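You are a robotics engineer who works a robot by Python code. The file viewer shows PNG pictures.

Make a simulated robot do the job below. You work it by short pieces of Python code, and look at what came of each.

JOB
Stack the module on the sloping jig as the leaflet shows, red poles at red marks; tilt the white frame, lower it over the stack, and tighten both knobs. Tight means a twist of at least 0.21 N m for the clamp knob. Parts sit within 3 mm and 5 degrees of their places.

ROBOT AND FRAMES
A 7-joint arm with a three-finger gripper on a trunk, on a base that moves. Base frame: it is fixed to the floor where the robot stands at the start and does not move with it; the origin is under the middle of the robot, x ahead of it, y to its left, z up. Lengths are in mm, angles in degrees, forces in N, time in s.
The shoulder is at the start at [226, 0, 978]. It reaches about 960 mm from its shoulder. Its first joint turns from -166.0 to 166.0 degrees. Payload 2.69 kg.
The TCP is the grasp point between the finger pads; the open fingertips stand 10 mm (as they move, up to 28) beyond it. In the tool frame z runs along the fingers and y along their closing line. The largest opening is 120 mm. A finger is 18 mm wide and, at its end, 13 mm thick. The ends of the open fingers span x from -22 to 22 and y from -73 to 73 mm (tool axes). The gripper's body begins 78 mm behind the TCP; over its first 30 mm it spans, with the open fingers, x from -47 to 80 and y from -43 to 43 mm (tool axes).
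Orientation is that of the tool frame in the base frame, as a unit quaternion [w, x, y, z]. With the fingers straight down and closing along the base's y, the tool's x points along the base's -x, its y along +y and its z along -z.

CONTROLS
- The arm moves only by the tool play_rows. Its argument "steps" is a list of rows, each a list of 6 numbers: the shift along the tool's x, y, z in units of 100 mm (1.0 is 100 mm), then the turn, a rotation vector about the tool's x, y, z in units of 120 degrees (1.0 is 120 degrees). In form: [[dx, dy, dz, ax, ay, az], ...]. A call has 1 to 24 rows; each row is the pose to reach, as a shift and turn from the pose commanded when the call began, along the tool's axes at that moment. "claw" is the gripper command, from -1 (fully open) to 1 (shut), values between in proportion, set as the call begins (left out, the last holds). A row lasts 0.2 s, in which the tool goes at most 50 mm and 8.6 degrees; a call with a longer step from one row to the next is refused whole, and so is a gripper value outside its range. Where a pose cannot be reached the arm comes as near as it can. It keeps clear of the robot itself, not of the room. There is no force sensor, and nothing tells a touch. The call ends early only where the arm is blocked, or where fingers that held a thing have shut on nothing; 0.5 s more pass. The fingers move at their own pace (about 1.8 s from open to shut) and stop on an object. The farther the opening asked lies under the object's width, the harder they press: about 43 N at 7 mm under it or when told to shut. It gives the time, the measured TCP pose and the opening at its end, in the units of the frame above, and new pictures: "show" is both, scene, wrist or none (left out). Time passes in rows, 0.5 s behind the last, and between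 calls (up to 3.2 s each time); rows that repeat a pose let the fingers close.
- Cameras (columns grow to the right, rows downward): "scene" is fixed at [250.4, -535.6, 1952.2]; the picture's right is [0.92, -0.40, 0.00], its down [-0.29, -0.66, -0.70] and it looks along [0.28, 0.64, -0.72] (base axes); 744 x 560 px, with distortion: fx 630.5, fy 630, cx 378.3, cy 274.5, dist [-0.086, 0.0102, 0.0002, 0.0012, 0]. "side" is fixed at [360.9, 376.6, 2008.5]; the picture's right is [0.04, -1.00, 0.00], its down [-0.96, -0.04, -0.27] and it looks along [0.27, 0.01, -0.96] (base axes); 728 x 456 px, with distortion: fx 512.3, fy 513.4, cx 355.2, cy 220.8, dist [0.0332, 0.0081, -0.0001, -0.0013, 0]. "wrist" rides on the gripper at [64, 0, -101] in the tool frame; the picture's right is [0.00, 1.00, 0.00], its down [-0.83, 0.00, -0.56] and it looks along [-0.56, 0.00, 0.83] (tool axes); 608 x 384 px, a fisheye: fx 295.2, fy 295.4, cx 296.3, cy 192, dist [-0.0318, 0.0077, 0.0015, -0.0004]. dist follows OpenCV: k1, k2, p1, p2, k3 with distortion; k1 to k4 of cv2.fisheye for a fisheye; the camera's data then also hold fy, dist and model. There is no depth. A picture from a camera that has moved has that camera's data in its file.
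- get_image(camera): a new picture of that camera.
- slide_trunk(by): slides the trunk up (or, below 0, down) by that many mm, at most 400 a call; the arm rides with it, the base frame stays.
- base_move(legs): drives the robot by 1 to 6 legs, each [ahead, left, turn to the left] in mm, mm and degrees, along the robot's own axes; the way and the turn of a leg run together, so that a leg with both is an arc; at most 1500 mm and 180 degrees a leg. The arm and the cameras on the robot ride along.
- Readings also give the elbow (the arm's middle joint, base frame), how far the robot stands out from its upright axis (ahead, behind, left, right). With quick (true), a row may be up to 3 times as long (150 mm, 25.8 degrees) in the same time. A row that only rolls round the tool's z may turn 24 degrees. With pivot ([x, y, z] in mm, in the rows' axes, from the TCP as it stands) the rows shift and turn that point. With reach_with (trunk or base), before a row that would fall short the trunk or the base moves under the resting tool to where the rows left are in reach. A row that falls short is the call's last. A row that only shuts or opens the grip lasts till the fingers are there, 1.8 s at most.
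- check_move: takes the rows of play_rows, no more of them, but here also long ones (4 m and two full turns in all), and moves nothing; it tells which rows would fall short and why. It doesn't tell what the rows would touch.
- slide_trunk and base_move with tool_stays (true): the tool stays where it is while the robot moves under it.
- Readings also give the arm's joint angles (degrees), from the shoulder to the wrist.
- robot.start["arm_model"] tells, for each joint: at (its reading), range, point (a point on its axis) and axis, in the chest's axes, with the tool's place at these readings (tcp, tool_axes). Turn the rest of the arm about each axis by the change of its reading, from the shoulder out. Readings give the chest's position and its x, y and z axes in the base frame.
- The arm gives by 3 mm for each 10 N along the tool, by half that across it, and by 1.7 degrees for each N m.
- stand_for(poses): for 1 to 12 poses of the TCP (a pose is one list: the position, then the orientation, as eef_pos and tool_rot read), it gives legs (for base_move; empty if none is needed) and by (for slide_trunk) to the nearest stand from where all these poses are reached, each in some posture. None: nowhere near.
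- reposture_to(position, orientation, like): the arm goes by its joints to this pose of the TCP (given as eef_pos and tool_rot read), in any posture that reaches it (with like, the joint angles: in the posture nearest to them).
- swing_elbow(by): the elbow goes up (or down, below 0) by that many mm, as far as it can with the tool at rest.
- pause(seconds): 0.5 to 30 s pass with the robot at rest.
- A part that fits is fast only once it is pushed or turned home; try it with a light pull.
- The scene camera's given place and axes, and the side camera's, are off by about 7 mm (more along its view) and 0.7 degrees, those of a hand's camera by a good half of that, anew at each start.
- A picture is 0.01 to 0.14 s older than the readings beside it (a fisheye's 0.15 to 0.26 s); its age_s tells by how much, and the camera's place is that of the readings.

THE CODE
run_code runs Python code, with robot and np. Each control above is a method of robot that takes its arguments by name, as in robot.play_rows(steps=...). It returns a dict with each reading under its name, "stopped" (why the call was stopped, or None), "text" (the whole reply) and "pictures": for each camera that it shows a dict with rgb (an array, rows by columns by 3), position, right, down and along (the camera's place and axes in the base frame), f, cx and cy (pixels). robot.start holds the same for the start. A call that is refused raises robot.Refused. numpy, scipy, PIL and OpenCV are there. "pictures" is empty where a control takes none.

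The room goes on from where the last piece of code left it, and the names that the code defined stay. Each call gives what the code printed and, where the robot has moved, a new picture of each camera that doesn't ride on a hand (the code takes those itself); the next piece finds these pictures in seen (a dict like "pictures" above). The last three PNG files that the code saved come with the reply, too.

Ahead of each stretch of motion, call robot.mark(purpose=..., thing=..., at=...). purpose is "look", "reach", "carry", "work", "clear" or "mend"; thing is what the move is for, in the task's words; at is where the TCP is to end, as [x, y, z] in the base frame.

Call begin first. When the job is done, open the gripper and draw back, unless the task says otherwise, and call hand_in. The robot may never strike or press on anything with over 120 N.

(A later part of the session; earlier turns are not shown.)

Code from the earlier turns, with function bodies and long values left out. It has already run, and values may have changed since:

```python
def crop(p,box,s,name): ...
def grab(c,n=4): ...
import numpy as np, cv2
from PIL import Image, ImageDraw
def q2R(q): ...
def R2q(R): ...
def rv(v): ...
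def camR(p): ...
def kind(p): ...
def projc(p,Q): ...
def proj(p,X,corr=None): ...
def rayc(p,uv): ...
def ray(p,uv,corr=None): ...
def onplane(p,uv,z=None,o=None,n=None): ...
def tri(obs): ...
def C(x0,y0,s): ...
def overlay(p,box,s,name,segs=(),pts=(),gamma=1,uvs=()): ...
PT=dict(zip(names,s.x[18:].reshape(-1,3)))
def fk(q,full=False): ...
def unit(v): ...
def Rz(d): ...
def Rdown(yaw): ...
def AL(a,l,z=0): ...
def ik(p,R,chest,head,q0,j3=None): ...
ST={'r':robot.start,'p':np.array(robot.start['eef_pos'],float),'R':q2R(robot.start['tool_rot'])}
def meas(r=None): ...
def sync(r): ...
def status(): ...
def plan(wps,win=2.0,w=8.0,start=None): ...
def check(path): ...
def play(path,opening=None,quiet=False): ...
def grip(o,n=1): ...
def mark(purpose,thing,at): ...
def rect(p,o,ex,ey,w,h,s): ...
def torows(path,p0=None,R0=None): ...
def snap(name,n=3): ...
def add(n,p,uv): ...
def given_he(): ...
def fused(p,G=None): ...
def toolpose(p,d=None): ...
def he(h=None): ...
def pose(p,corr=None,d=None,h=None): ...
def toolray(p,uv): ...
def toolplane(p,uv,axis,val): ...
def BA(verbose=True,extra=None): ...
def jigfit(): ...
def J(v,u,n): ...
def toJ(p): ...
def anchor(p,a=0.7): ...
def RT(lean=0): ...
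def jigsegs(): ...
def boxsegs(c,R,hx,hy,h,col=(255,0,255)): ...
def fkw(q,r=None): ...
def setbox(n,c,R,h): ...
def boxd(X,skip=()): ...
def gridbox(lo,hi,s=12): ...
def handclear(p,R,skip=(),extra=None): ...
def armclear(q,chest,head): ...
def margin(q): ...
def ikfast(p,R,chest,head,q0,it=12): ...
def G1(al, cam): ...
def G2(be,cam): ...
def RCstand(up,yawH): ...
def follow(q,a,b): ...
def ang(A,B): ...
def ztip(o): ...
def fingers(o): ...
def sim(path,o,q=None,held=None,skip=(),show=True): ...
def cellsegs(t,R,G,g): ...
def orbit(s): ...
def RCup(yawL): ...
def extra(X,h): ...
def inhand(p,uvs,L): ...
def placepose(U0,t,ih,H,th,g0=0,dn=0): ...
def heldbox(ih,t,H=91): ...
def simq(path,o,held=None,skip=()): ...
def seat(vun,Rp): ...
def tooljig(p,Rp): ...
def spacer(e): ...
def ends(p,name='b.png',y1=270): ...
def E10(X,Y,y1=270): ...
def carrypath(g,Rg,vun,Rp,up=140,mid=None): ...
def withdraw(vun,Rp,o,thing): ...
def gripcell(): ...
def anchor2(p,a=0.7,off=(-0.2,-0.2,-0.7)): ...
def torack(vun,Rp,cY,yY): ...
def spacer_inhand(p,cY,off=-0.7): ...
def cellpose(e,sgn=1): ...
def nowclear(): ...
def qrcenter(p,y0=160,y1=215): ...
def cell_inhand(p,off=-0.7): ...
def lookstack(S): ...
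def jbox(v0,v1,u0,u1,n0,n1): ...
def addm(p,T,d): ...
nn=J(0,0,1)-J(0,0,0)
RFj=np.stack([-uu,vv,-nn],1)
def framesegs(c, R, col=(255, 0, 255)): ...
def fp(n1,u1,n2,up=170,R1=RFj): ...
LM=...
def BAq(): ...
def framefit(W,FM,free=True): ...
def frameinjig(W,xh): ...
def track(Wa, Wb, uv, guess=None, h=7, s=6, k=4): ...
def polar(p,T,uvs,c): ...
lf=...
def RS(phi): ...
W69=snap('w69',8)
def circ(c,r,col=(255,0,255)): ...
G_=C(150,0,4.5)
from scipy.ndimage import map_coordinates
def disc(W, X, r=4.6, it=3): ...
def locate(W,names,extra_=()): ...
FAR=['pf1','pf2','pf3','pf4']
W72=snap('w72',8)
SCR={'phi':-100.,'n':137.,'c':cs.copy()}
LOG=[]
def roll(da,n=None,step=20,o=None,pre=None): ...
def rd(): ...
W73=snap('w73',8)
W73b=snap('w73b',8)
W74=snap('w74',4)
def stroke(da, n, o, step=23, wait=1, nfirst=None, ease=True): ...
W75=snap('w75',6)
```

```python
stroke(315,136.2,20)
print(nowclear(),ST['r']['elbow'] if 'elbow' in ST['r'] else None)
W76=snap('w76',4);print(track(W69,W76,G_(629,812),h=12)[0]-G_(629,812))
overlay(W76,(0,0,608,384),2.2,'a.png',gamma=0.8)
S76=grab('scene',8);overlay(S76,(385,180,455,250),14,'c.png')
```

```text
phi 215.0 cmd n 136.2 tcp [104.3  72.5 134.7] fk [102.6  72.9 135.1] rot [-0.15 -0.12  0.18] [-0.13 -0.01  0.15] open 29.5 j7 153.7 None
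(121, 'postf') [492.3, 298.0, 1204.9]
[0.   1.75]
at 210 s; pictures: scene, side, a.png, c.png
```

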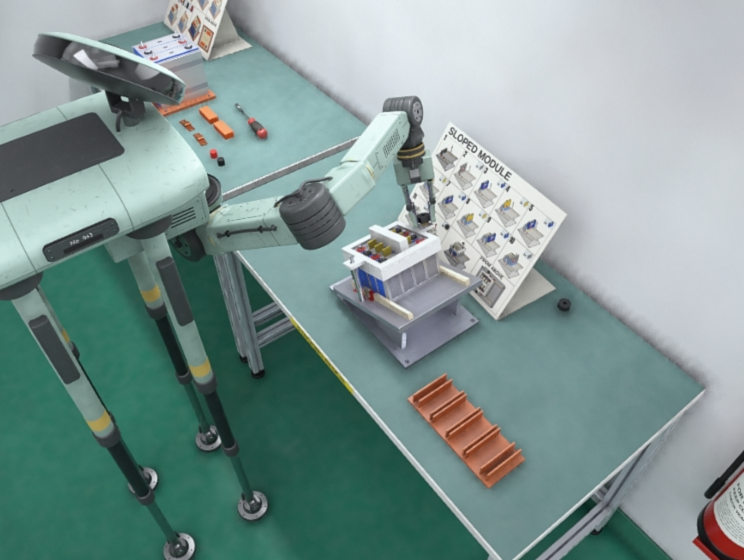

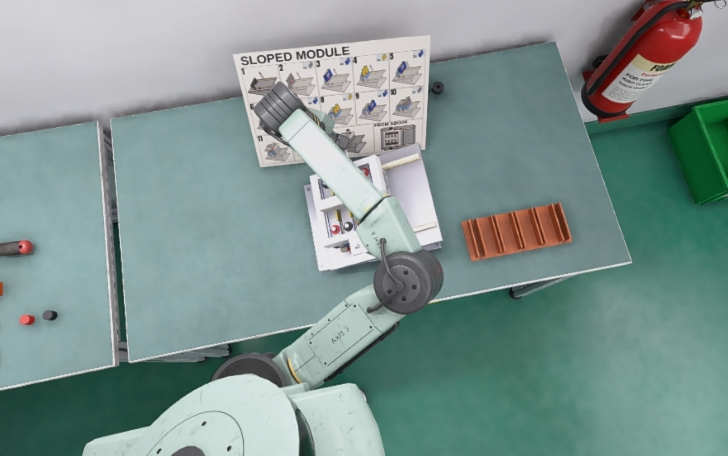

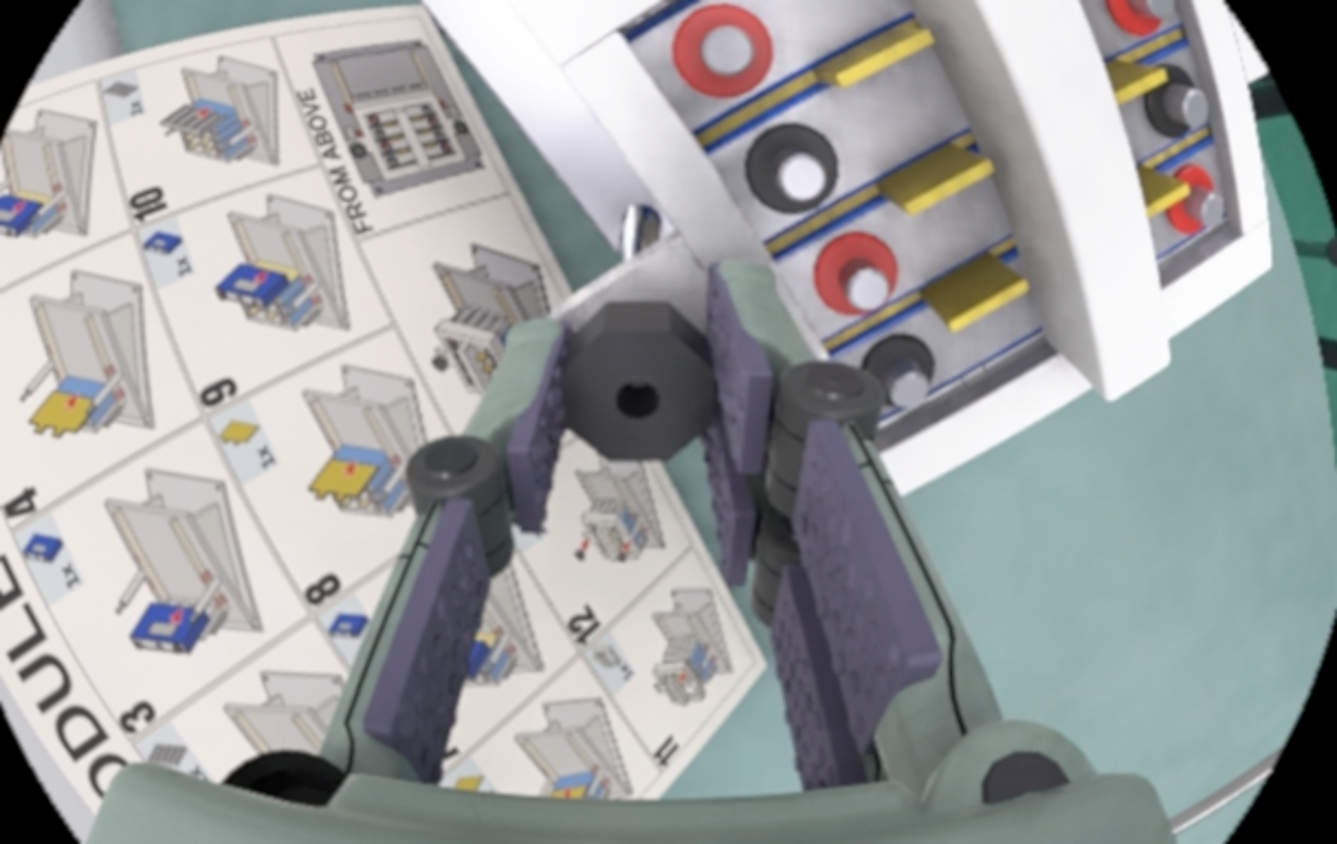

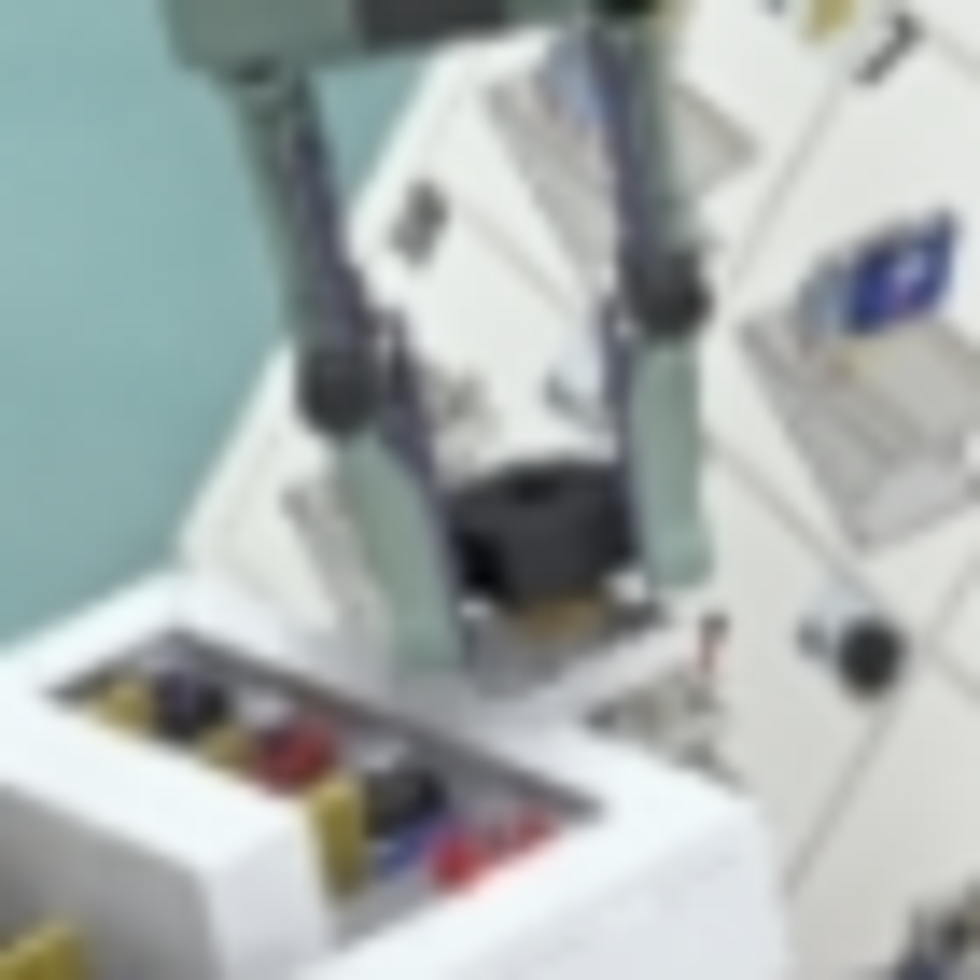

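```python
stroke(-315,136.0,42)
W77=snap('w77',6);locate(W77,FAR);print(track(W69,W77,G_(629,812),h=12)[0]-G_(629,812))
stroke(315,135.0,20)
W78=snap('w78',4);print(track(W69,W78,G_(629,812),h=12)[0]-G_(629,812))
overlay(W77,(150,0,440,230),4.5,'b.png',[],[PT[k] for k in LM],gamma=0.8)
S78=grab('scene',8);overlay(S78,(385,180,455,250),14,'c.png')
```

```text
phi -100.0 cmd n 136.0 tcp [104.6  73.  135.7] fk [102.6  73.6 135.7] rot [-0.09  0.14  0.27] [-0.14  0.14  0.27] open 42.0 j7 -160.1 None
located [103.94  71.34 134.28] foot [103.84  71.28 101.58] cmd [104.7  74.  136. ] res [-1.   2.   0.2  0.5  0.2 -0.5  0.  -2. ]
[0.75 0.5 ]
phi 215.0 cmd n 135.0 tcp [103.6  73.  134.8] fk [102.9  72.2 135.3] rot [-0.12 -0.01  0.59] [-0.04 -0.1   0.38] open 29.9 j7 154.3 None
[0.   1.25]
at 218 s; pictures: scene, side, b.png, c.png
```

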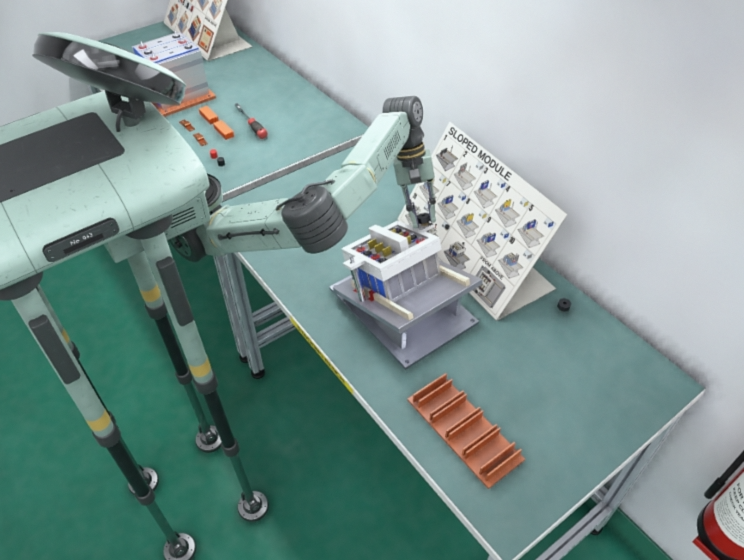

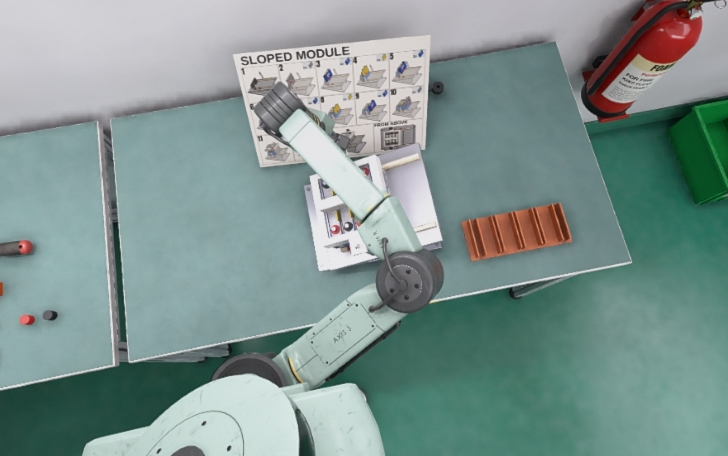

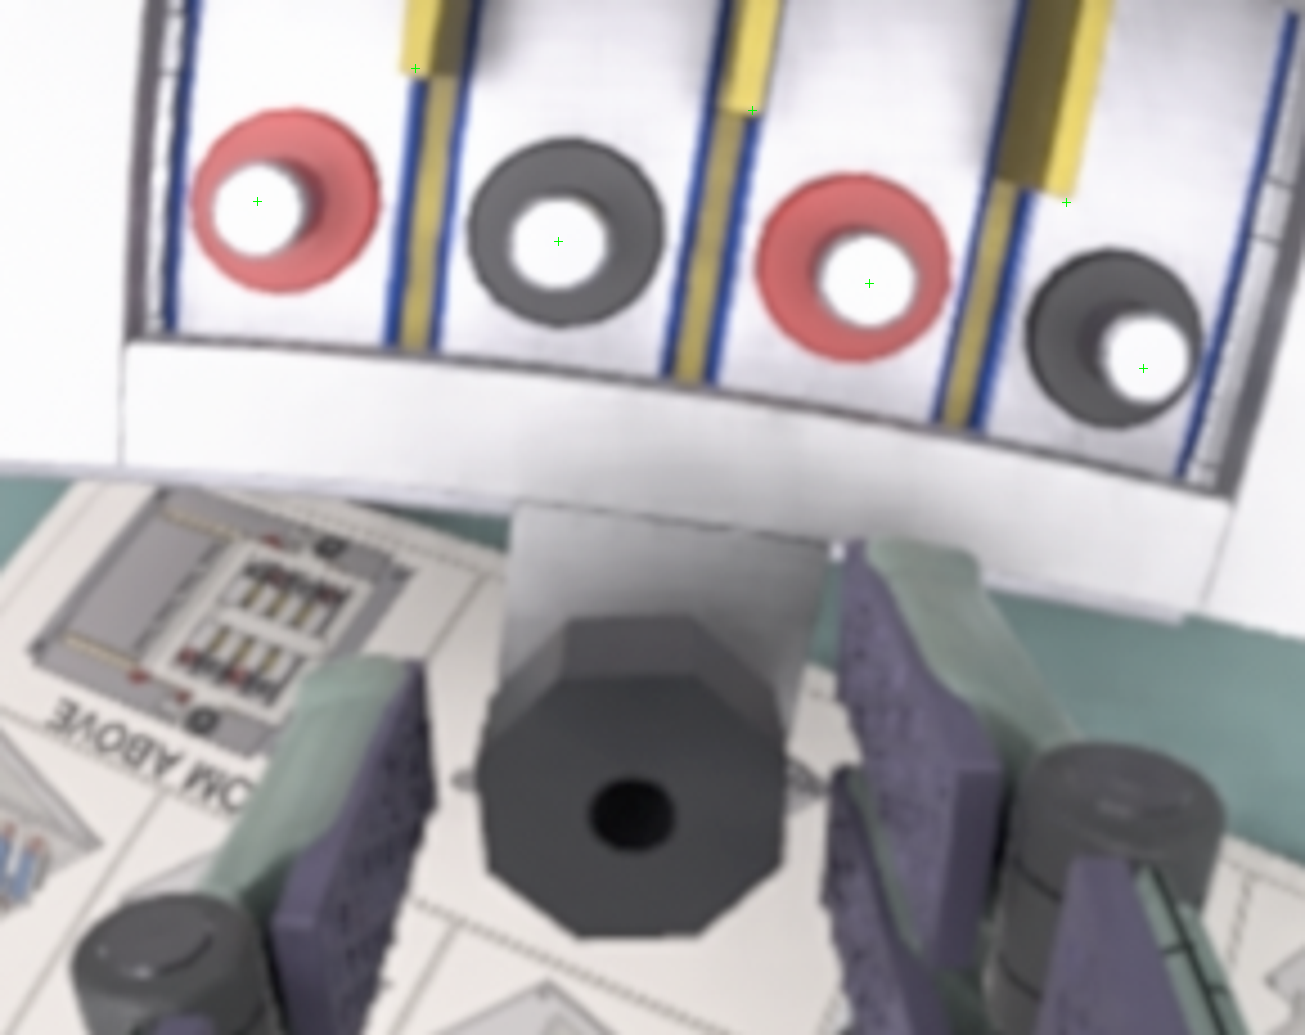

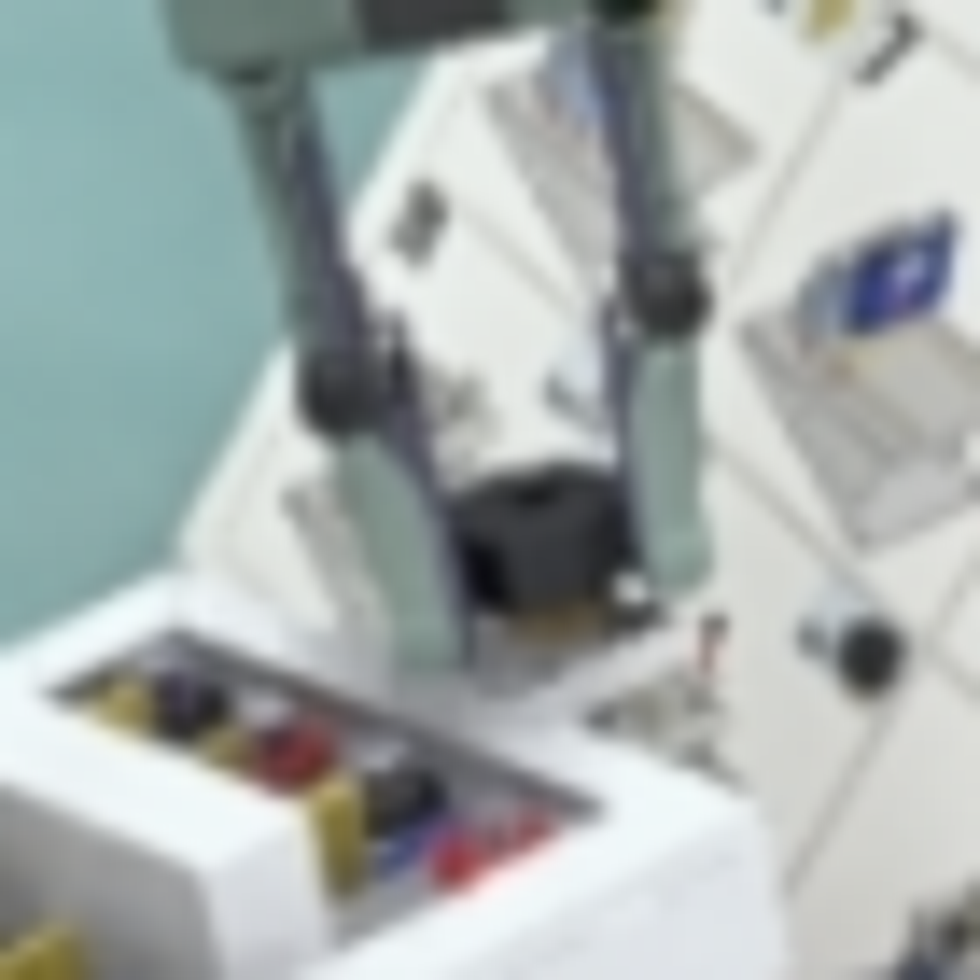

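```python
def knobyaw(W):
    # turn of the knob's flats in the hand, from its near outline (degrees, + = clockwise from above)
    t,R=toolpose(W);g_=W['rgb'].astype(float).mean(2);P=[]
    for y in np.linspace(-4,4,9):
        xs=np.arange(-19,-10,0.05);uv=proj(W,t+np.c_[xs,np.full(len(xs),y),np.full(len(xs),11)]@R.T)
        s=map_coordinates(g_,[uv[:,1],uv[:,0]],order=3,prefilter=False);P.append(xs[(-np.gradient(s)).argmax()])
    return -np.degrees(np.arctan(np.polyfit(np.linspace(-4,4,9),P,1)[0]))
print([round(knobyaw(w),1) for w in (W69,W72,W74,W75,W76,W77,W78)])
stroke(-315,135.0,42)
lag=stroke(135,134.5,24)
while lag<0.35 and SCR['phi']<214:
    y=knobyaw(snap('tmp',3));print('   knob in hand',round(y,1))
    if abs(y)>4 or ST['r']['opening']>30.6: break
    lag=roll(90,SCR['n']-0.3,step=23)
W79=snap('w79',4);print(knobyaw(W79))
overlay(W79,(150,0,440,230),4.5,'b.png',gamma=0.8)
S79=grab('scene',8);overlay(S79,(385,180,455,250),14,'c.png')
```

```text
[np.float64(0.2), np.float64(0.5), np.float64(0.3), np.float64(0.0), np.float64(-1.0), np.float64(-0.7), np.float64(-0.2)]
phi -100.0 cmd n 135.0 tcp [102.8  73.9 133.9] fk [101.4  73.3 135.3] rot [ 0.21 -0.21 -0.02] [ 0.16 -0.19 -0.01] open 42.3 j7 -160.1 None
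phi 35.0 cmd n 134.5 tcp [104.   72.3 132.7] fk [103.3  72.1 134.5] rot [0.03 0.3  0.22] [0.14 0.18 0.17] open 29.4 j7 -25.5 None
   knob in hand 0.7
phi 125.0 cmd n 134.2 tcp [104.5  73.1 133.5] fk [103.6  73.1 134.5] rot [-0.02  0.3   0.74] [0.07 0.31 0.64] open 29.4 j7 64.9 None
   knob in hand 1.1
phi 215.0 cmd n 133.9 tcp [102.2  74.4 132.8] fk [102.   73.9 133.5] rot [0.09 0.34 0.26] [-0.07  0.25  0.31] open 29.4 j7 154.3 None
0.3342215895880421
at 227 s; pictures: scene, side, b.png, c.png
```

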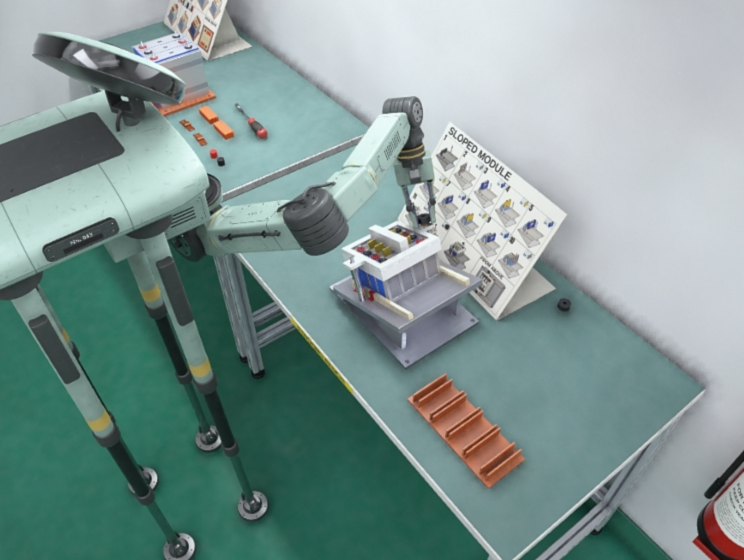

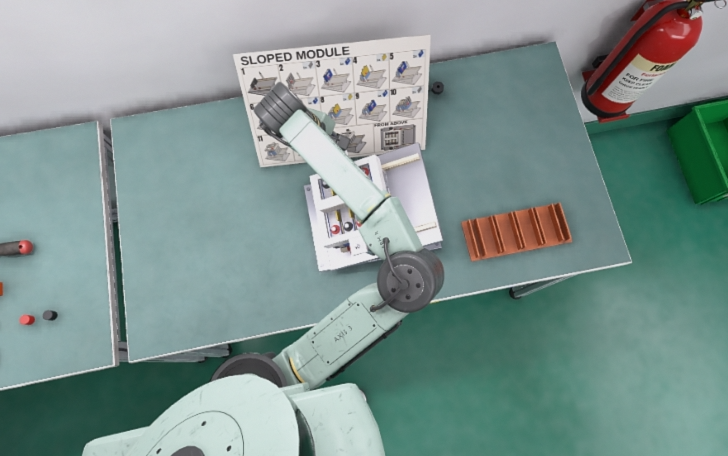

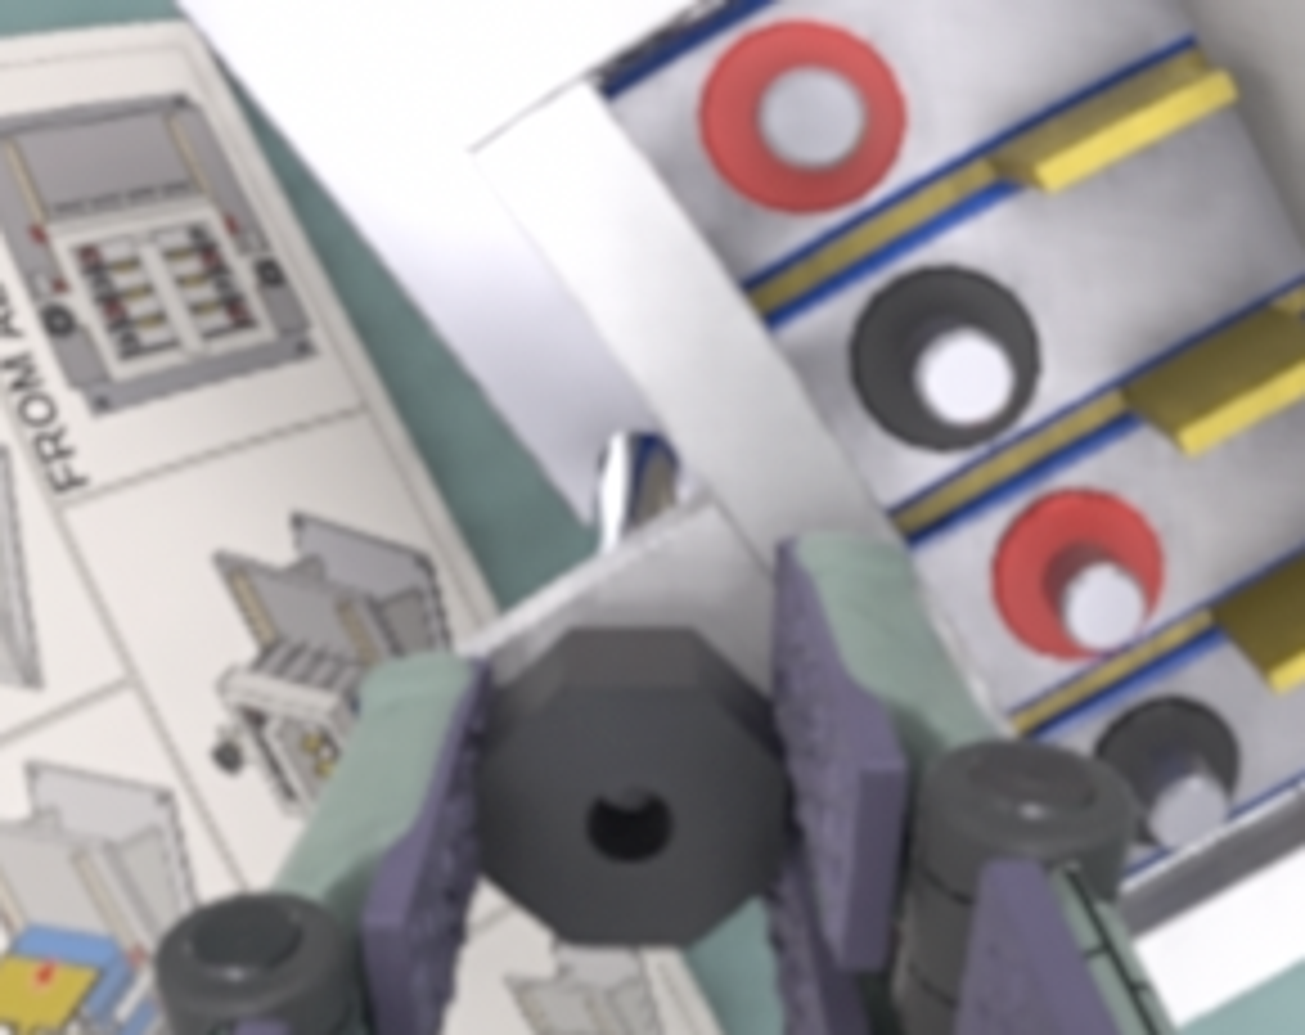

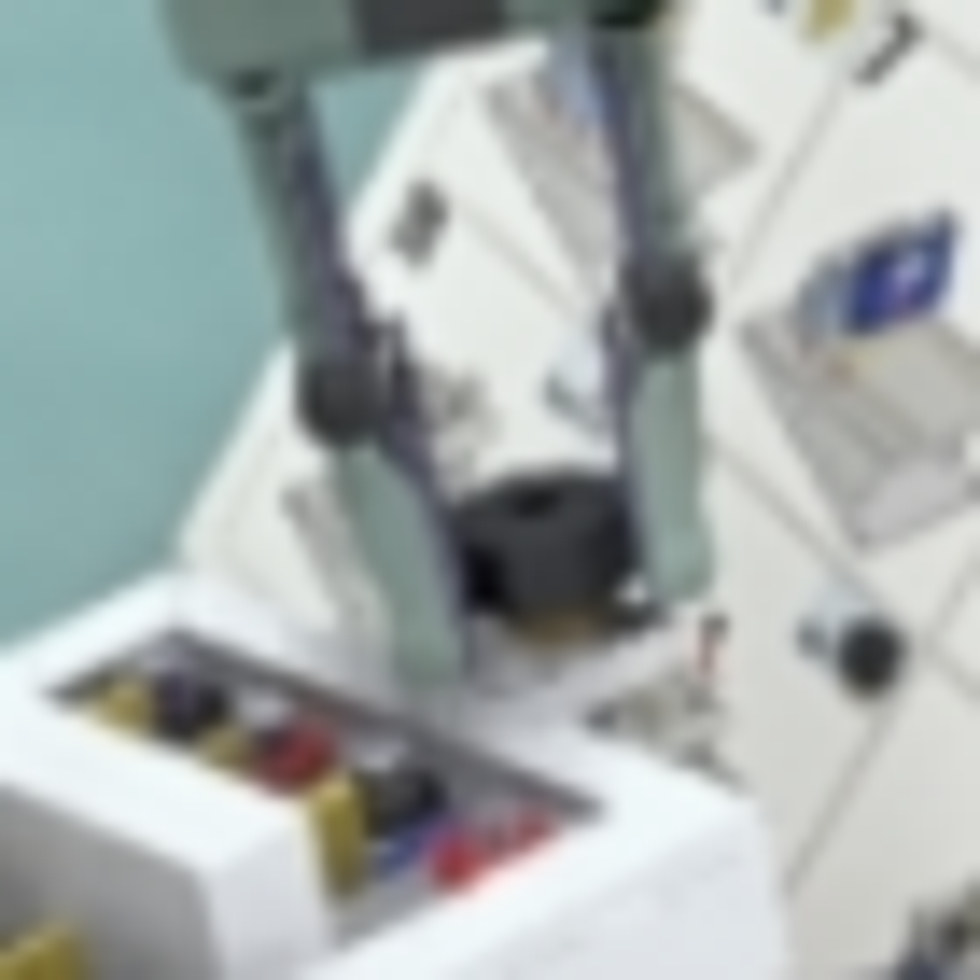

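```python
def turn(da,o=None,wait=0):
    # an eased clockwise turn that follows the thread
    fr=[0.42,0.8,1.0] if da>20 else [0.65,1.0]
    if da>55:
        k=int(np.ceil((da-8)/22));fr=[(da-8)/da*i/k for i in range(1,k+1)]+[1.0]
    dn=1.25*da/360
    rows=[[0]*6]*wait+[[0,0,dn*f/100,0,0,da*f/120] for f in fr]
    r=robot.play_rows(steps=rows,**({} if o is None else {'claw':1-o/60}));ST['r']=r
    SCR['phi']+=da;SCR['n']-=dn;ST['p']=J(*SCR['c'],SCR['n']);ST['R']=RS(SCR['phi'])
    rd();lag=-(LOG[-1][4][2]+LOG[-1][5][2])/2;y=knobyaw(snap('tmp',3));print('    lag %.2f knob in hand %.1f'%(lag,y))
    return lag,y
stroke(-315,134.3,42)
lag,y=turn(70,23,1)
while lag<0.4 and abs(y)<2.5 and SCR['phi']<214 and ST['r']['opening']<30.6 and not ST['r']['stopped']:
    lag,y=turn(35)
W80=snap('w80',4)
overlay(W80,(150,0,440,230),4.5,'b.png',gamma=0.8)
S80=grab('scene',8);overlay(S80,(385,180,455,250),14,'c.png')
```

```text
phi -100.0 cmd n 134.3 tcp [104.7  72.5 134.2] fk [104.2  73.9 132.7] rot [-0.21  0.05 -0.06] [-0.06 -0.06  0.06] open 41.4 j7 -160.2 None
phi -30.0 cmd n 134.1 tcp [103.3  72.6 132.9] fk [104.3  73.1 131.4] rot [-0.05  0.03  0.3 ] [ 0.04 -0.05  0.37] open 29.4 j7 -89.9 None
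    lag -0.34 knob in hand 0.5
phi 5.0 cmd n 133.9 tcp [103.2  72.6 132.7] fk [103.9  72.9 131.3] rot [ 0.06 -0.01  0.54] [ 0.09 -0.05  0.4 ] open 29.4 j7 -54.9 None
    lag -0.47 knob in hand -0.1
phi 40.0 cmd n 133.8 tcp [103.2  72.7 132.6] fk [104.2  73.2 131.3] rot [-0.01 -0.11  0.42] [ 0.09 -0.08  0.37] open 29.4 j7 -20.2 None
    lag -0.39 knob in hand 0.7
phi 75.0 cmd n 133.7 tcp [103.   72.6 132.5] fk [104.4  72.9 131.5] rot [ 0.09 -0.06  0.51] [0.01 0.04 0.43] open 29.4 j7 14.7 None
    lag -0.47 knob in hand 0.3
phi 110.0 cmd n 133.6 tcp [103.   72.4 132.4] fk [103.5  72.3 132.4] rot [ 0.23 -0.15  0.15] [ 0.07 -0.05  0.1 ] open 29.4 j7 49.1 None
    lag -0.13 knob in hand 0.0
phi 145.0 cmd n 133.4 tcp [102.9  73.1 131.1] fk [103.4  72.9 132.4] rot [ 0.02 -0.05  0.12] [ 0.   -0.07  0.2 ] open 29.4 j7 84.4 None
    lag -0.16 knob in hand 0.4
phi 180.0 cmd n 133.3 tcp [103.   73.1 130.9] fk [103.3  72.7 132.2] rot [-0.12 -0.05  0.06] [-0.04 -0.01  0.24] open 29.4 j7 119.1 None
    lag -0.15 knob in hand 0.2
phi 215.0 cmd n 133.2 tcp [103.1  73.1 130.8] fk [104.   73.8 132.8] rot [-0.15 -0.07 -0.25] [-0.05  0.04 -0.08] open 29.4 j7 154.0 None
    lag 0.16 knob in hand -0.1
at 240 s; pictures: scene, side, b.png, c.png
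```

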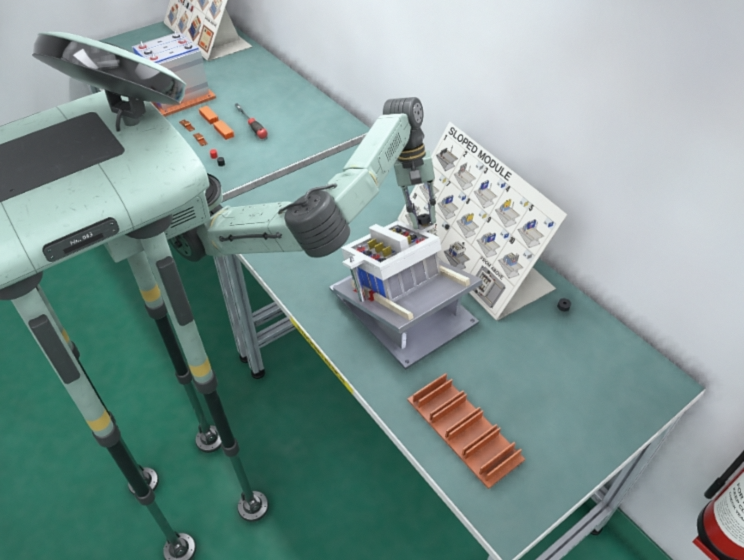

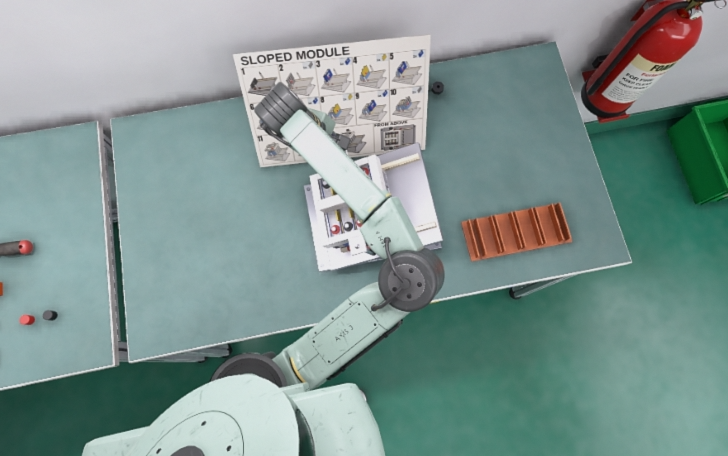

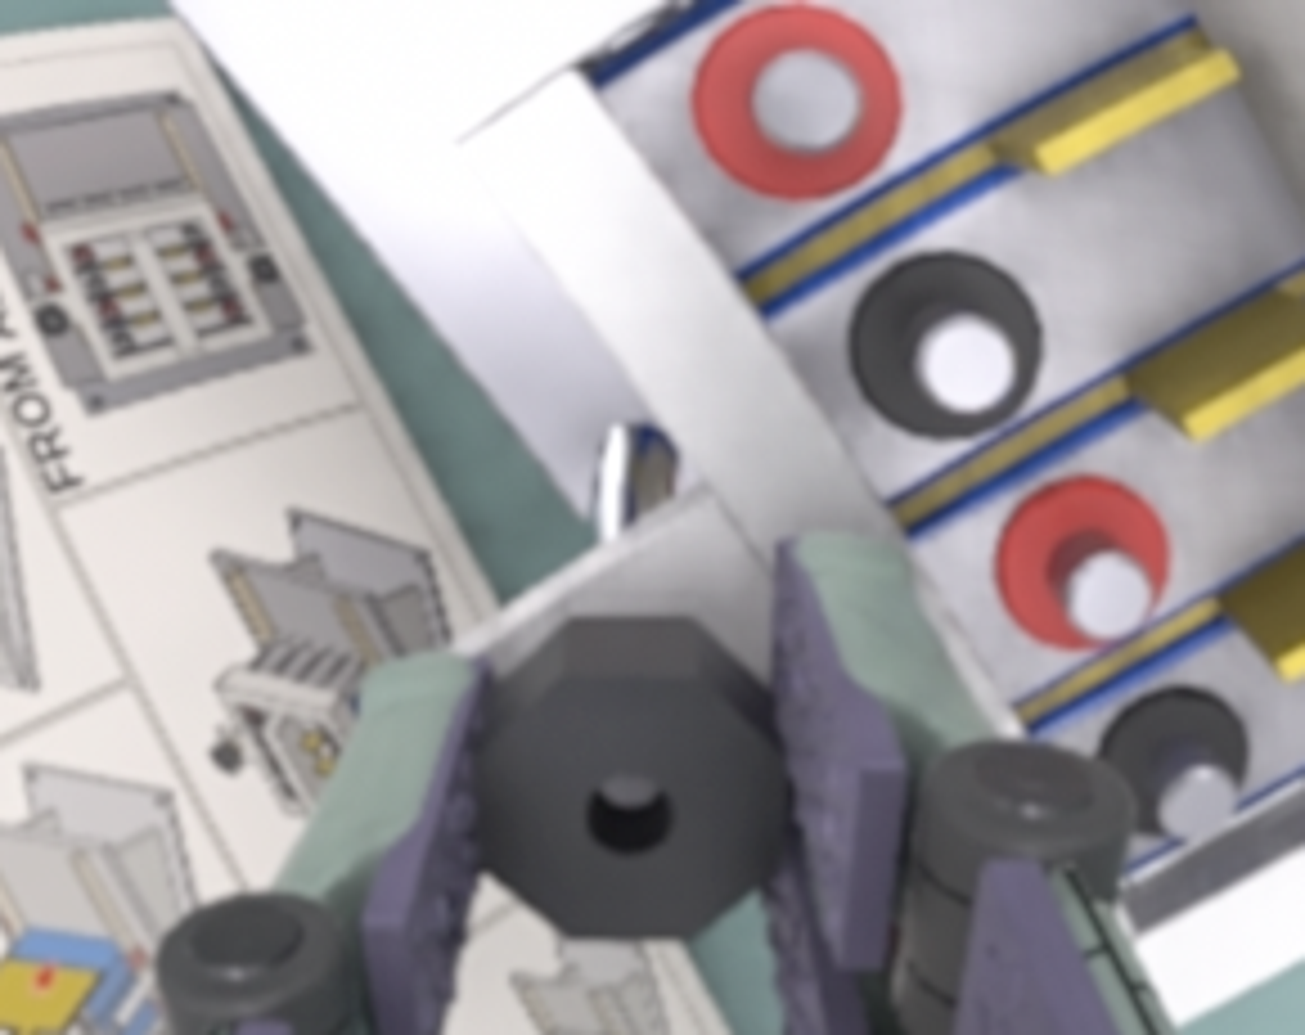

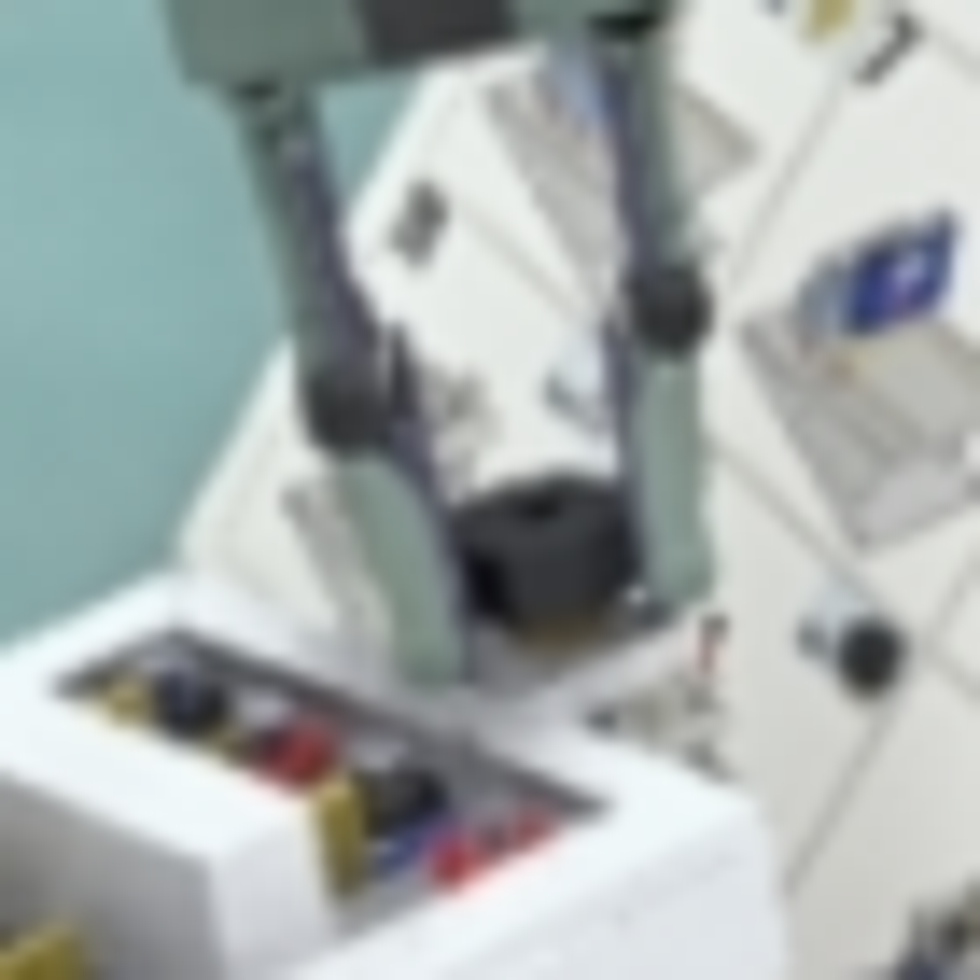

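```python
stroke(-180,133.8,42)
lag,y=turn(20,21,1)
while lag<0.6 and abs(y)<2.5 and SCR['phi']<214 and ST['r']['opening']<30.6 and not ST['r']['stopped']:
    lag,y=turn(20)
W81=snap('w81',4)
overlay(W81,(150,0,440,230),4.5,'b.png',gamma=0.8)
S81=grab('scene',8);overlay(S81,(325,180,455,310),9,'c.png')
```

```text
phi 35.0 cmd n 133.8 tcp [102.4  73.1 133.3] fk [103.2  73.6 134.5] rot [0.1  0.19 0.29] [-0.07  0.13  0.31] open 41.8 j7 -24.8 None
phi 55.0 cmd n 133.7 tcp [103.2  73.  132.5] fk [104.   73.2 134.6] rot [ 0.02 -0.01 -0.7 ] [-0.15  0.04 -0.73] open 29.7 j7 -5.8 None
    lag 0.71 knob in hand -0.0
at 245 s; pictures: scene, side, b.png, c.png
```

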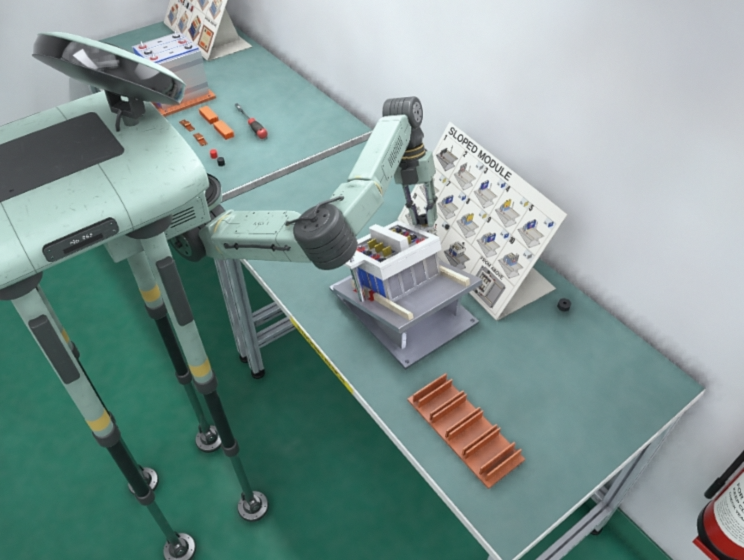

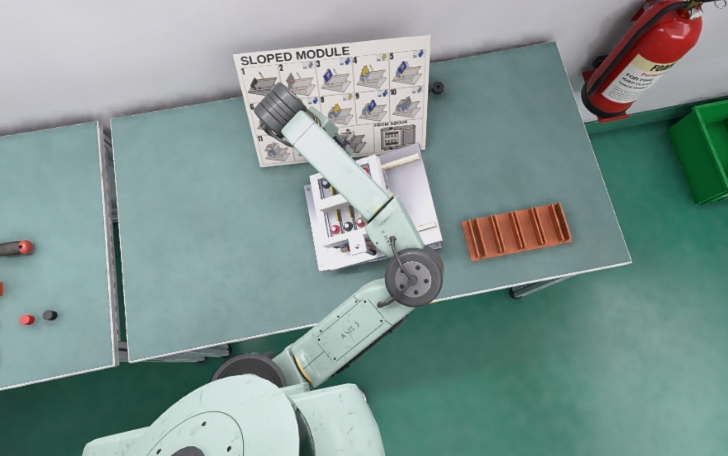

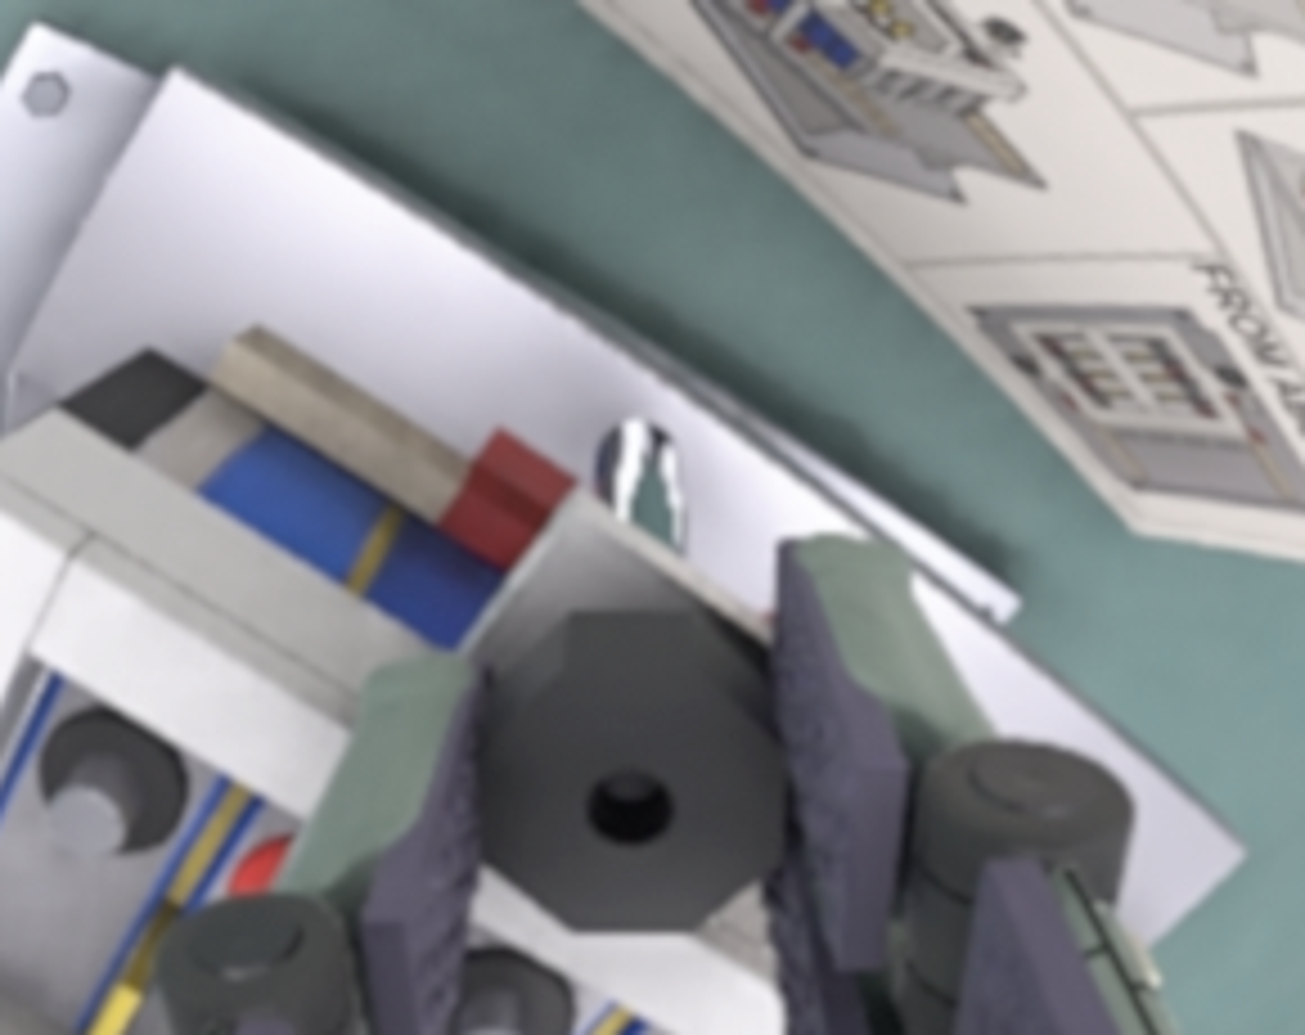

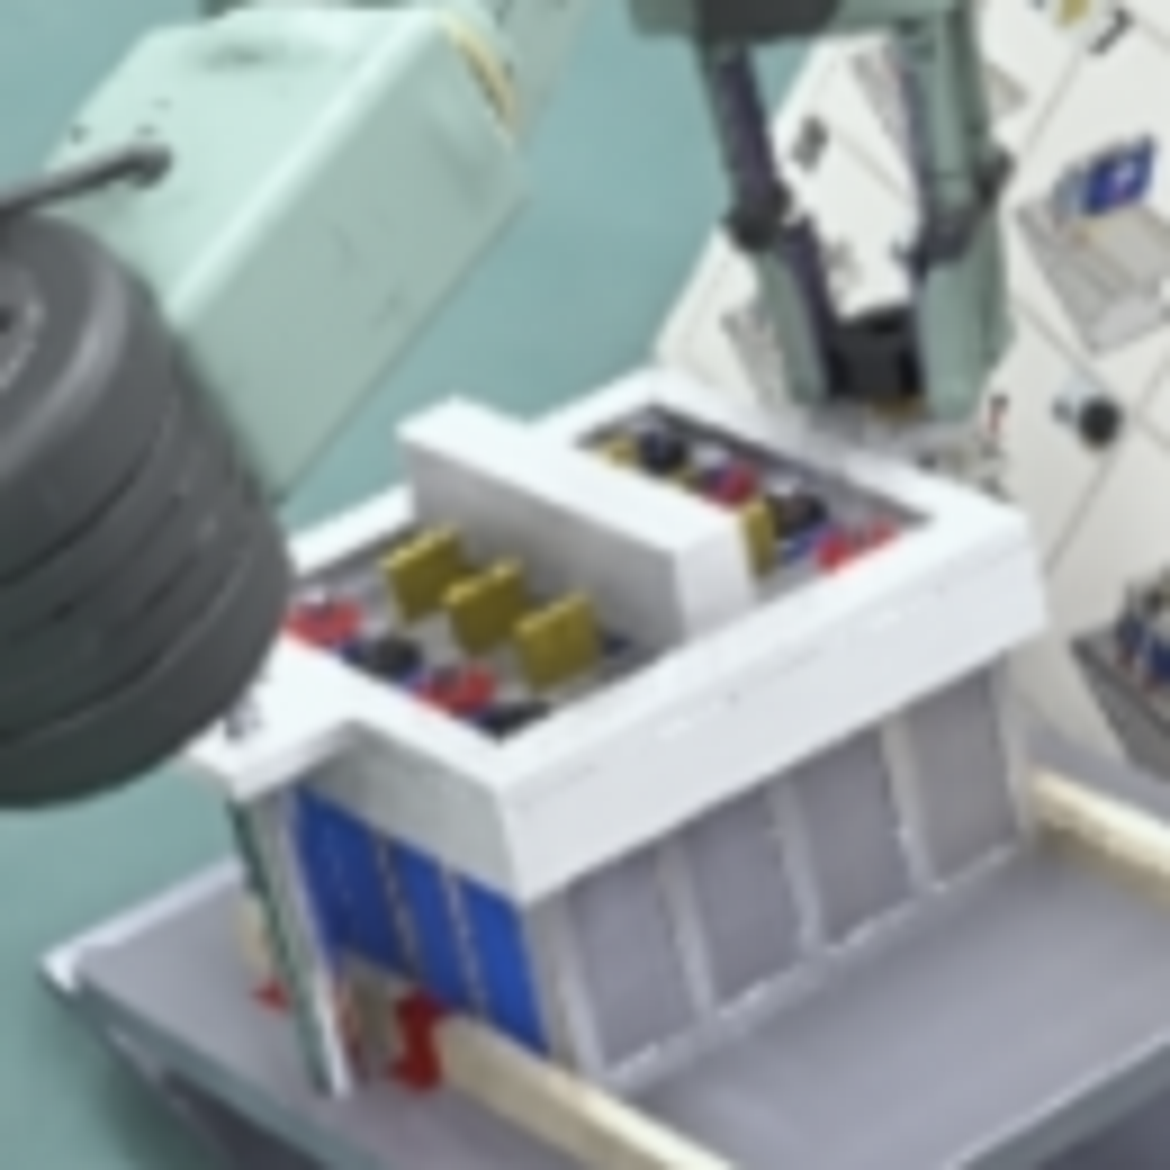

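```python
fs=framesegs(J(0.4,70.8,99.2+25.6),RFj)
tl=[]
for S in (S76,S79,S80,S81):
    overlay(S,(335,235,405,295),9,'t.png',fs);tl.append(np.array(Image.open('t.png').convert('RGB')))
Image.fromarray(np.vstack([np.hstack(tl[:2]),np.hstack(tl[2:])])).save('a.png')
for nm,X in {'near corner top':J(-82,150,99),'near corner low':J(-82,150,69),'bar':J(0,131,125),'far corner':J(82,150,99),'ear':J(-118,89,96)}.items():
    uv=np.ravel(proj(S76,X));print(nm,[ (track(S76,S,uv,h=4,s=3,k=8)[0]-uv) for S in (S78,S79,S80,S81)],'per mm',np.ravel(proj(S76,X+nn))-uv)
overlay(W81,(0,0,608,384),2.2,'b.png',fs)
overlay(W80,(0,0,608,384),2.2,'c.png',fs)
```

```text
near corner top [array([0., 0.]), array([0., 0.]), array([-0.12, -1.  ]), array([-0.38, -1.25])] per mm [-0.1 -0.4]
near corner low [array([0., 0.]), array([0., 0.]), array([-0.25, -0.88]), array([-0.12, -0.88])] per mm [-0.1 -0.4]
bar [array([0., 0.]), array([0., 0.]), array([ 0.25, -0.62]), array([ 0.38, -0.62])] per mm [-0.09 -0.4 ]
far corner [array([0., 0.]), array([0., 0.]), array([-0.25, -0.25]), array([-0.25, -0.25])] per mm [-0.07 -0.4 ]
ear [array([0., 0.]), array([0., 0.]), array([-0.25, -1.25]), array([-0.12, -1.12])] per mm [-0.11 -0.39]
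at 245 s; pictures: a.png, b.png, c.png
```

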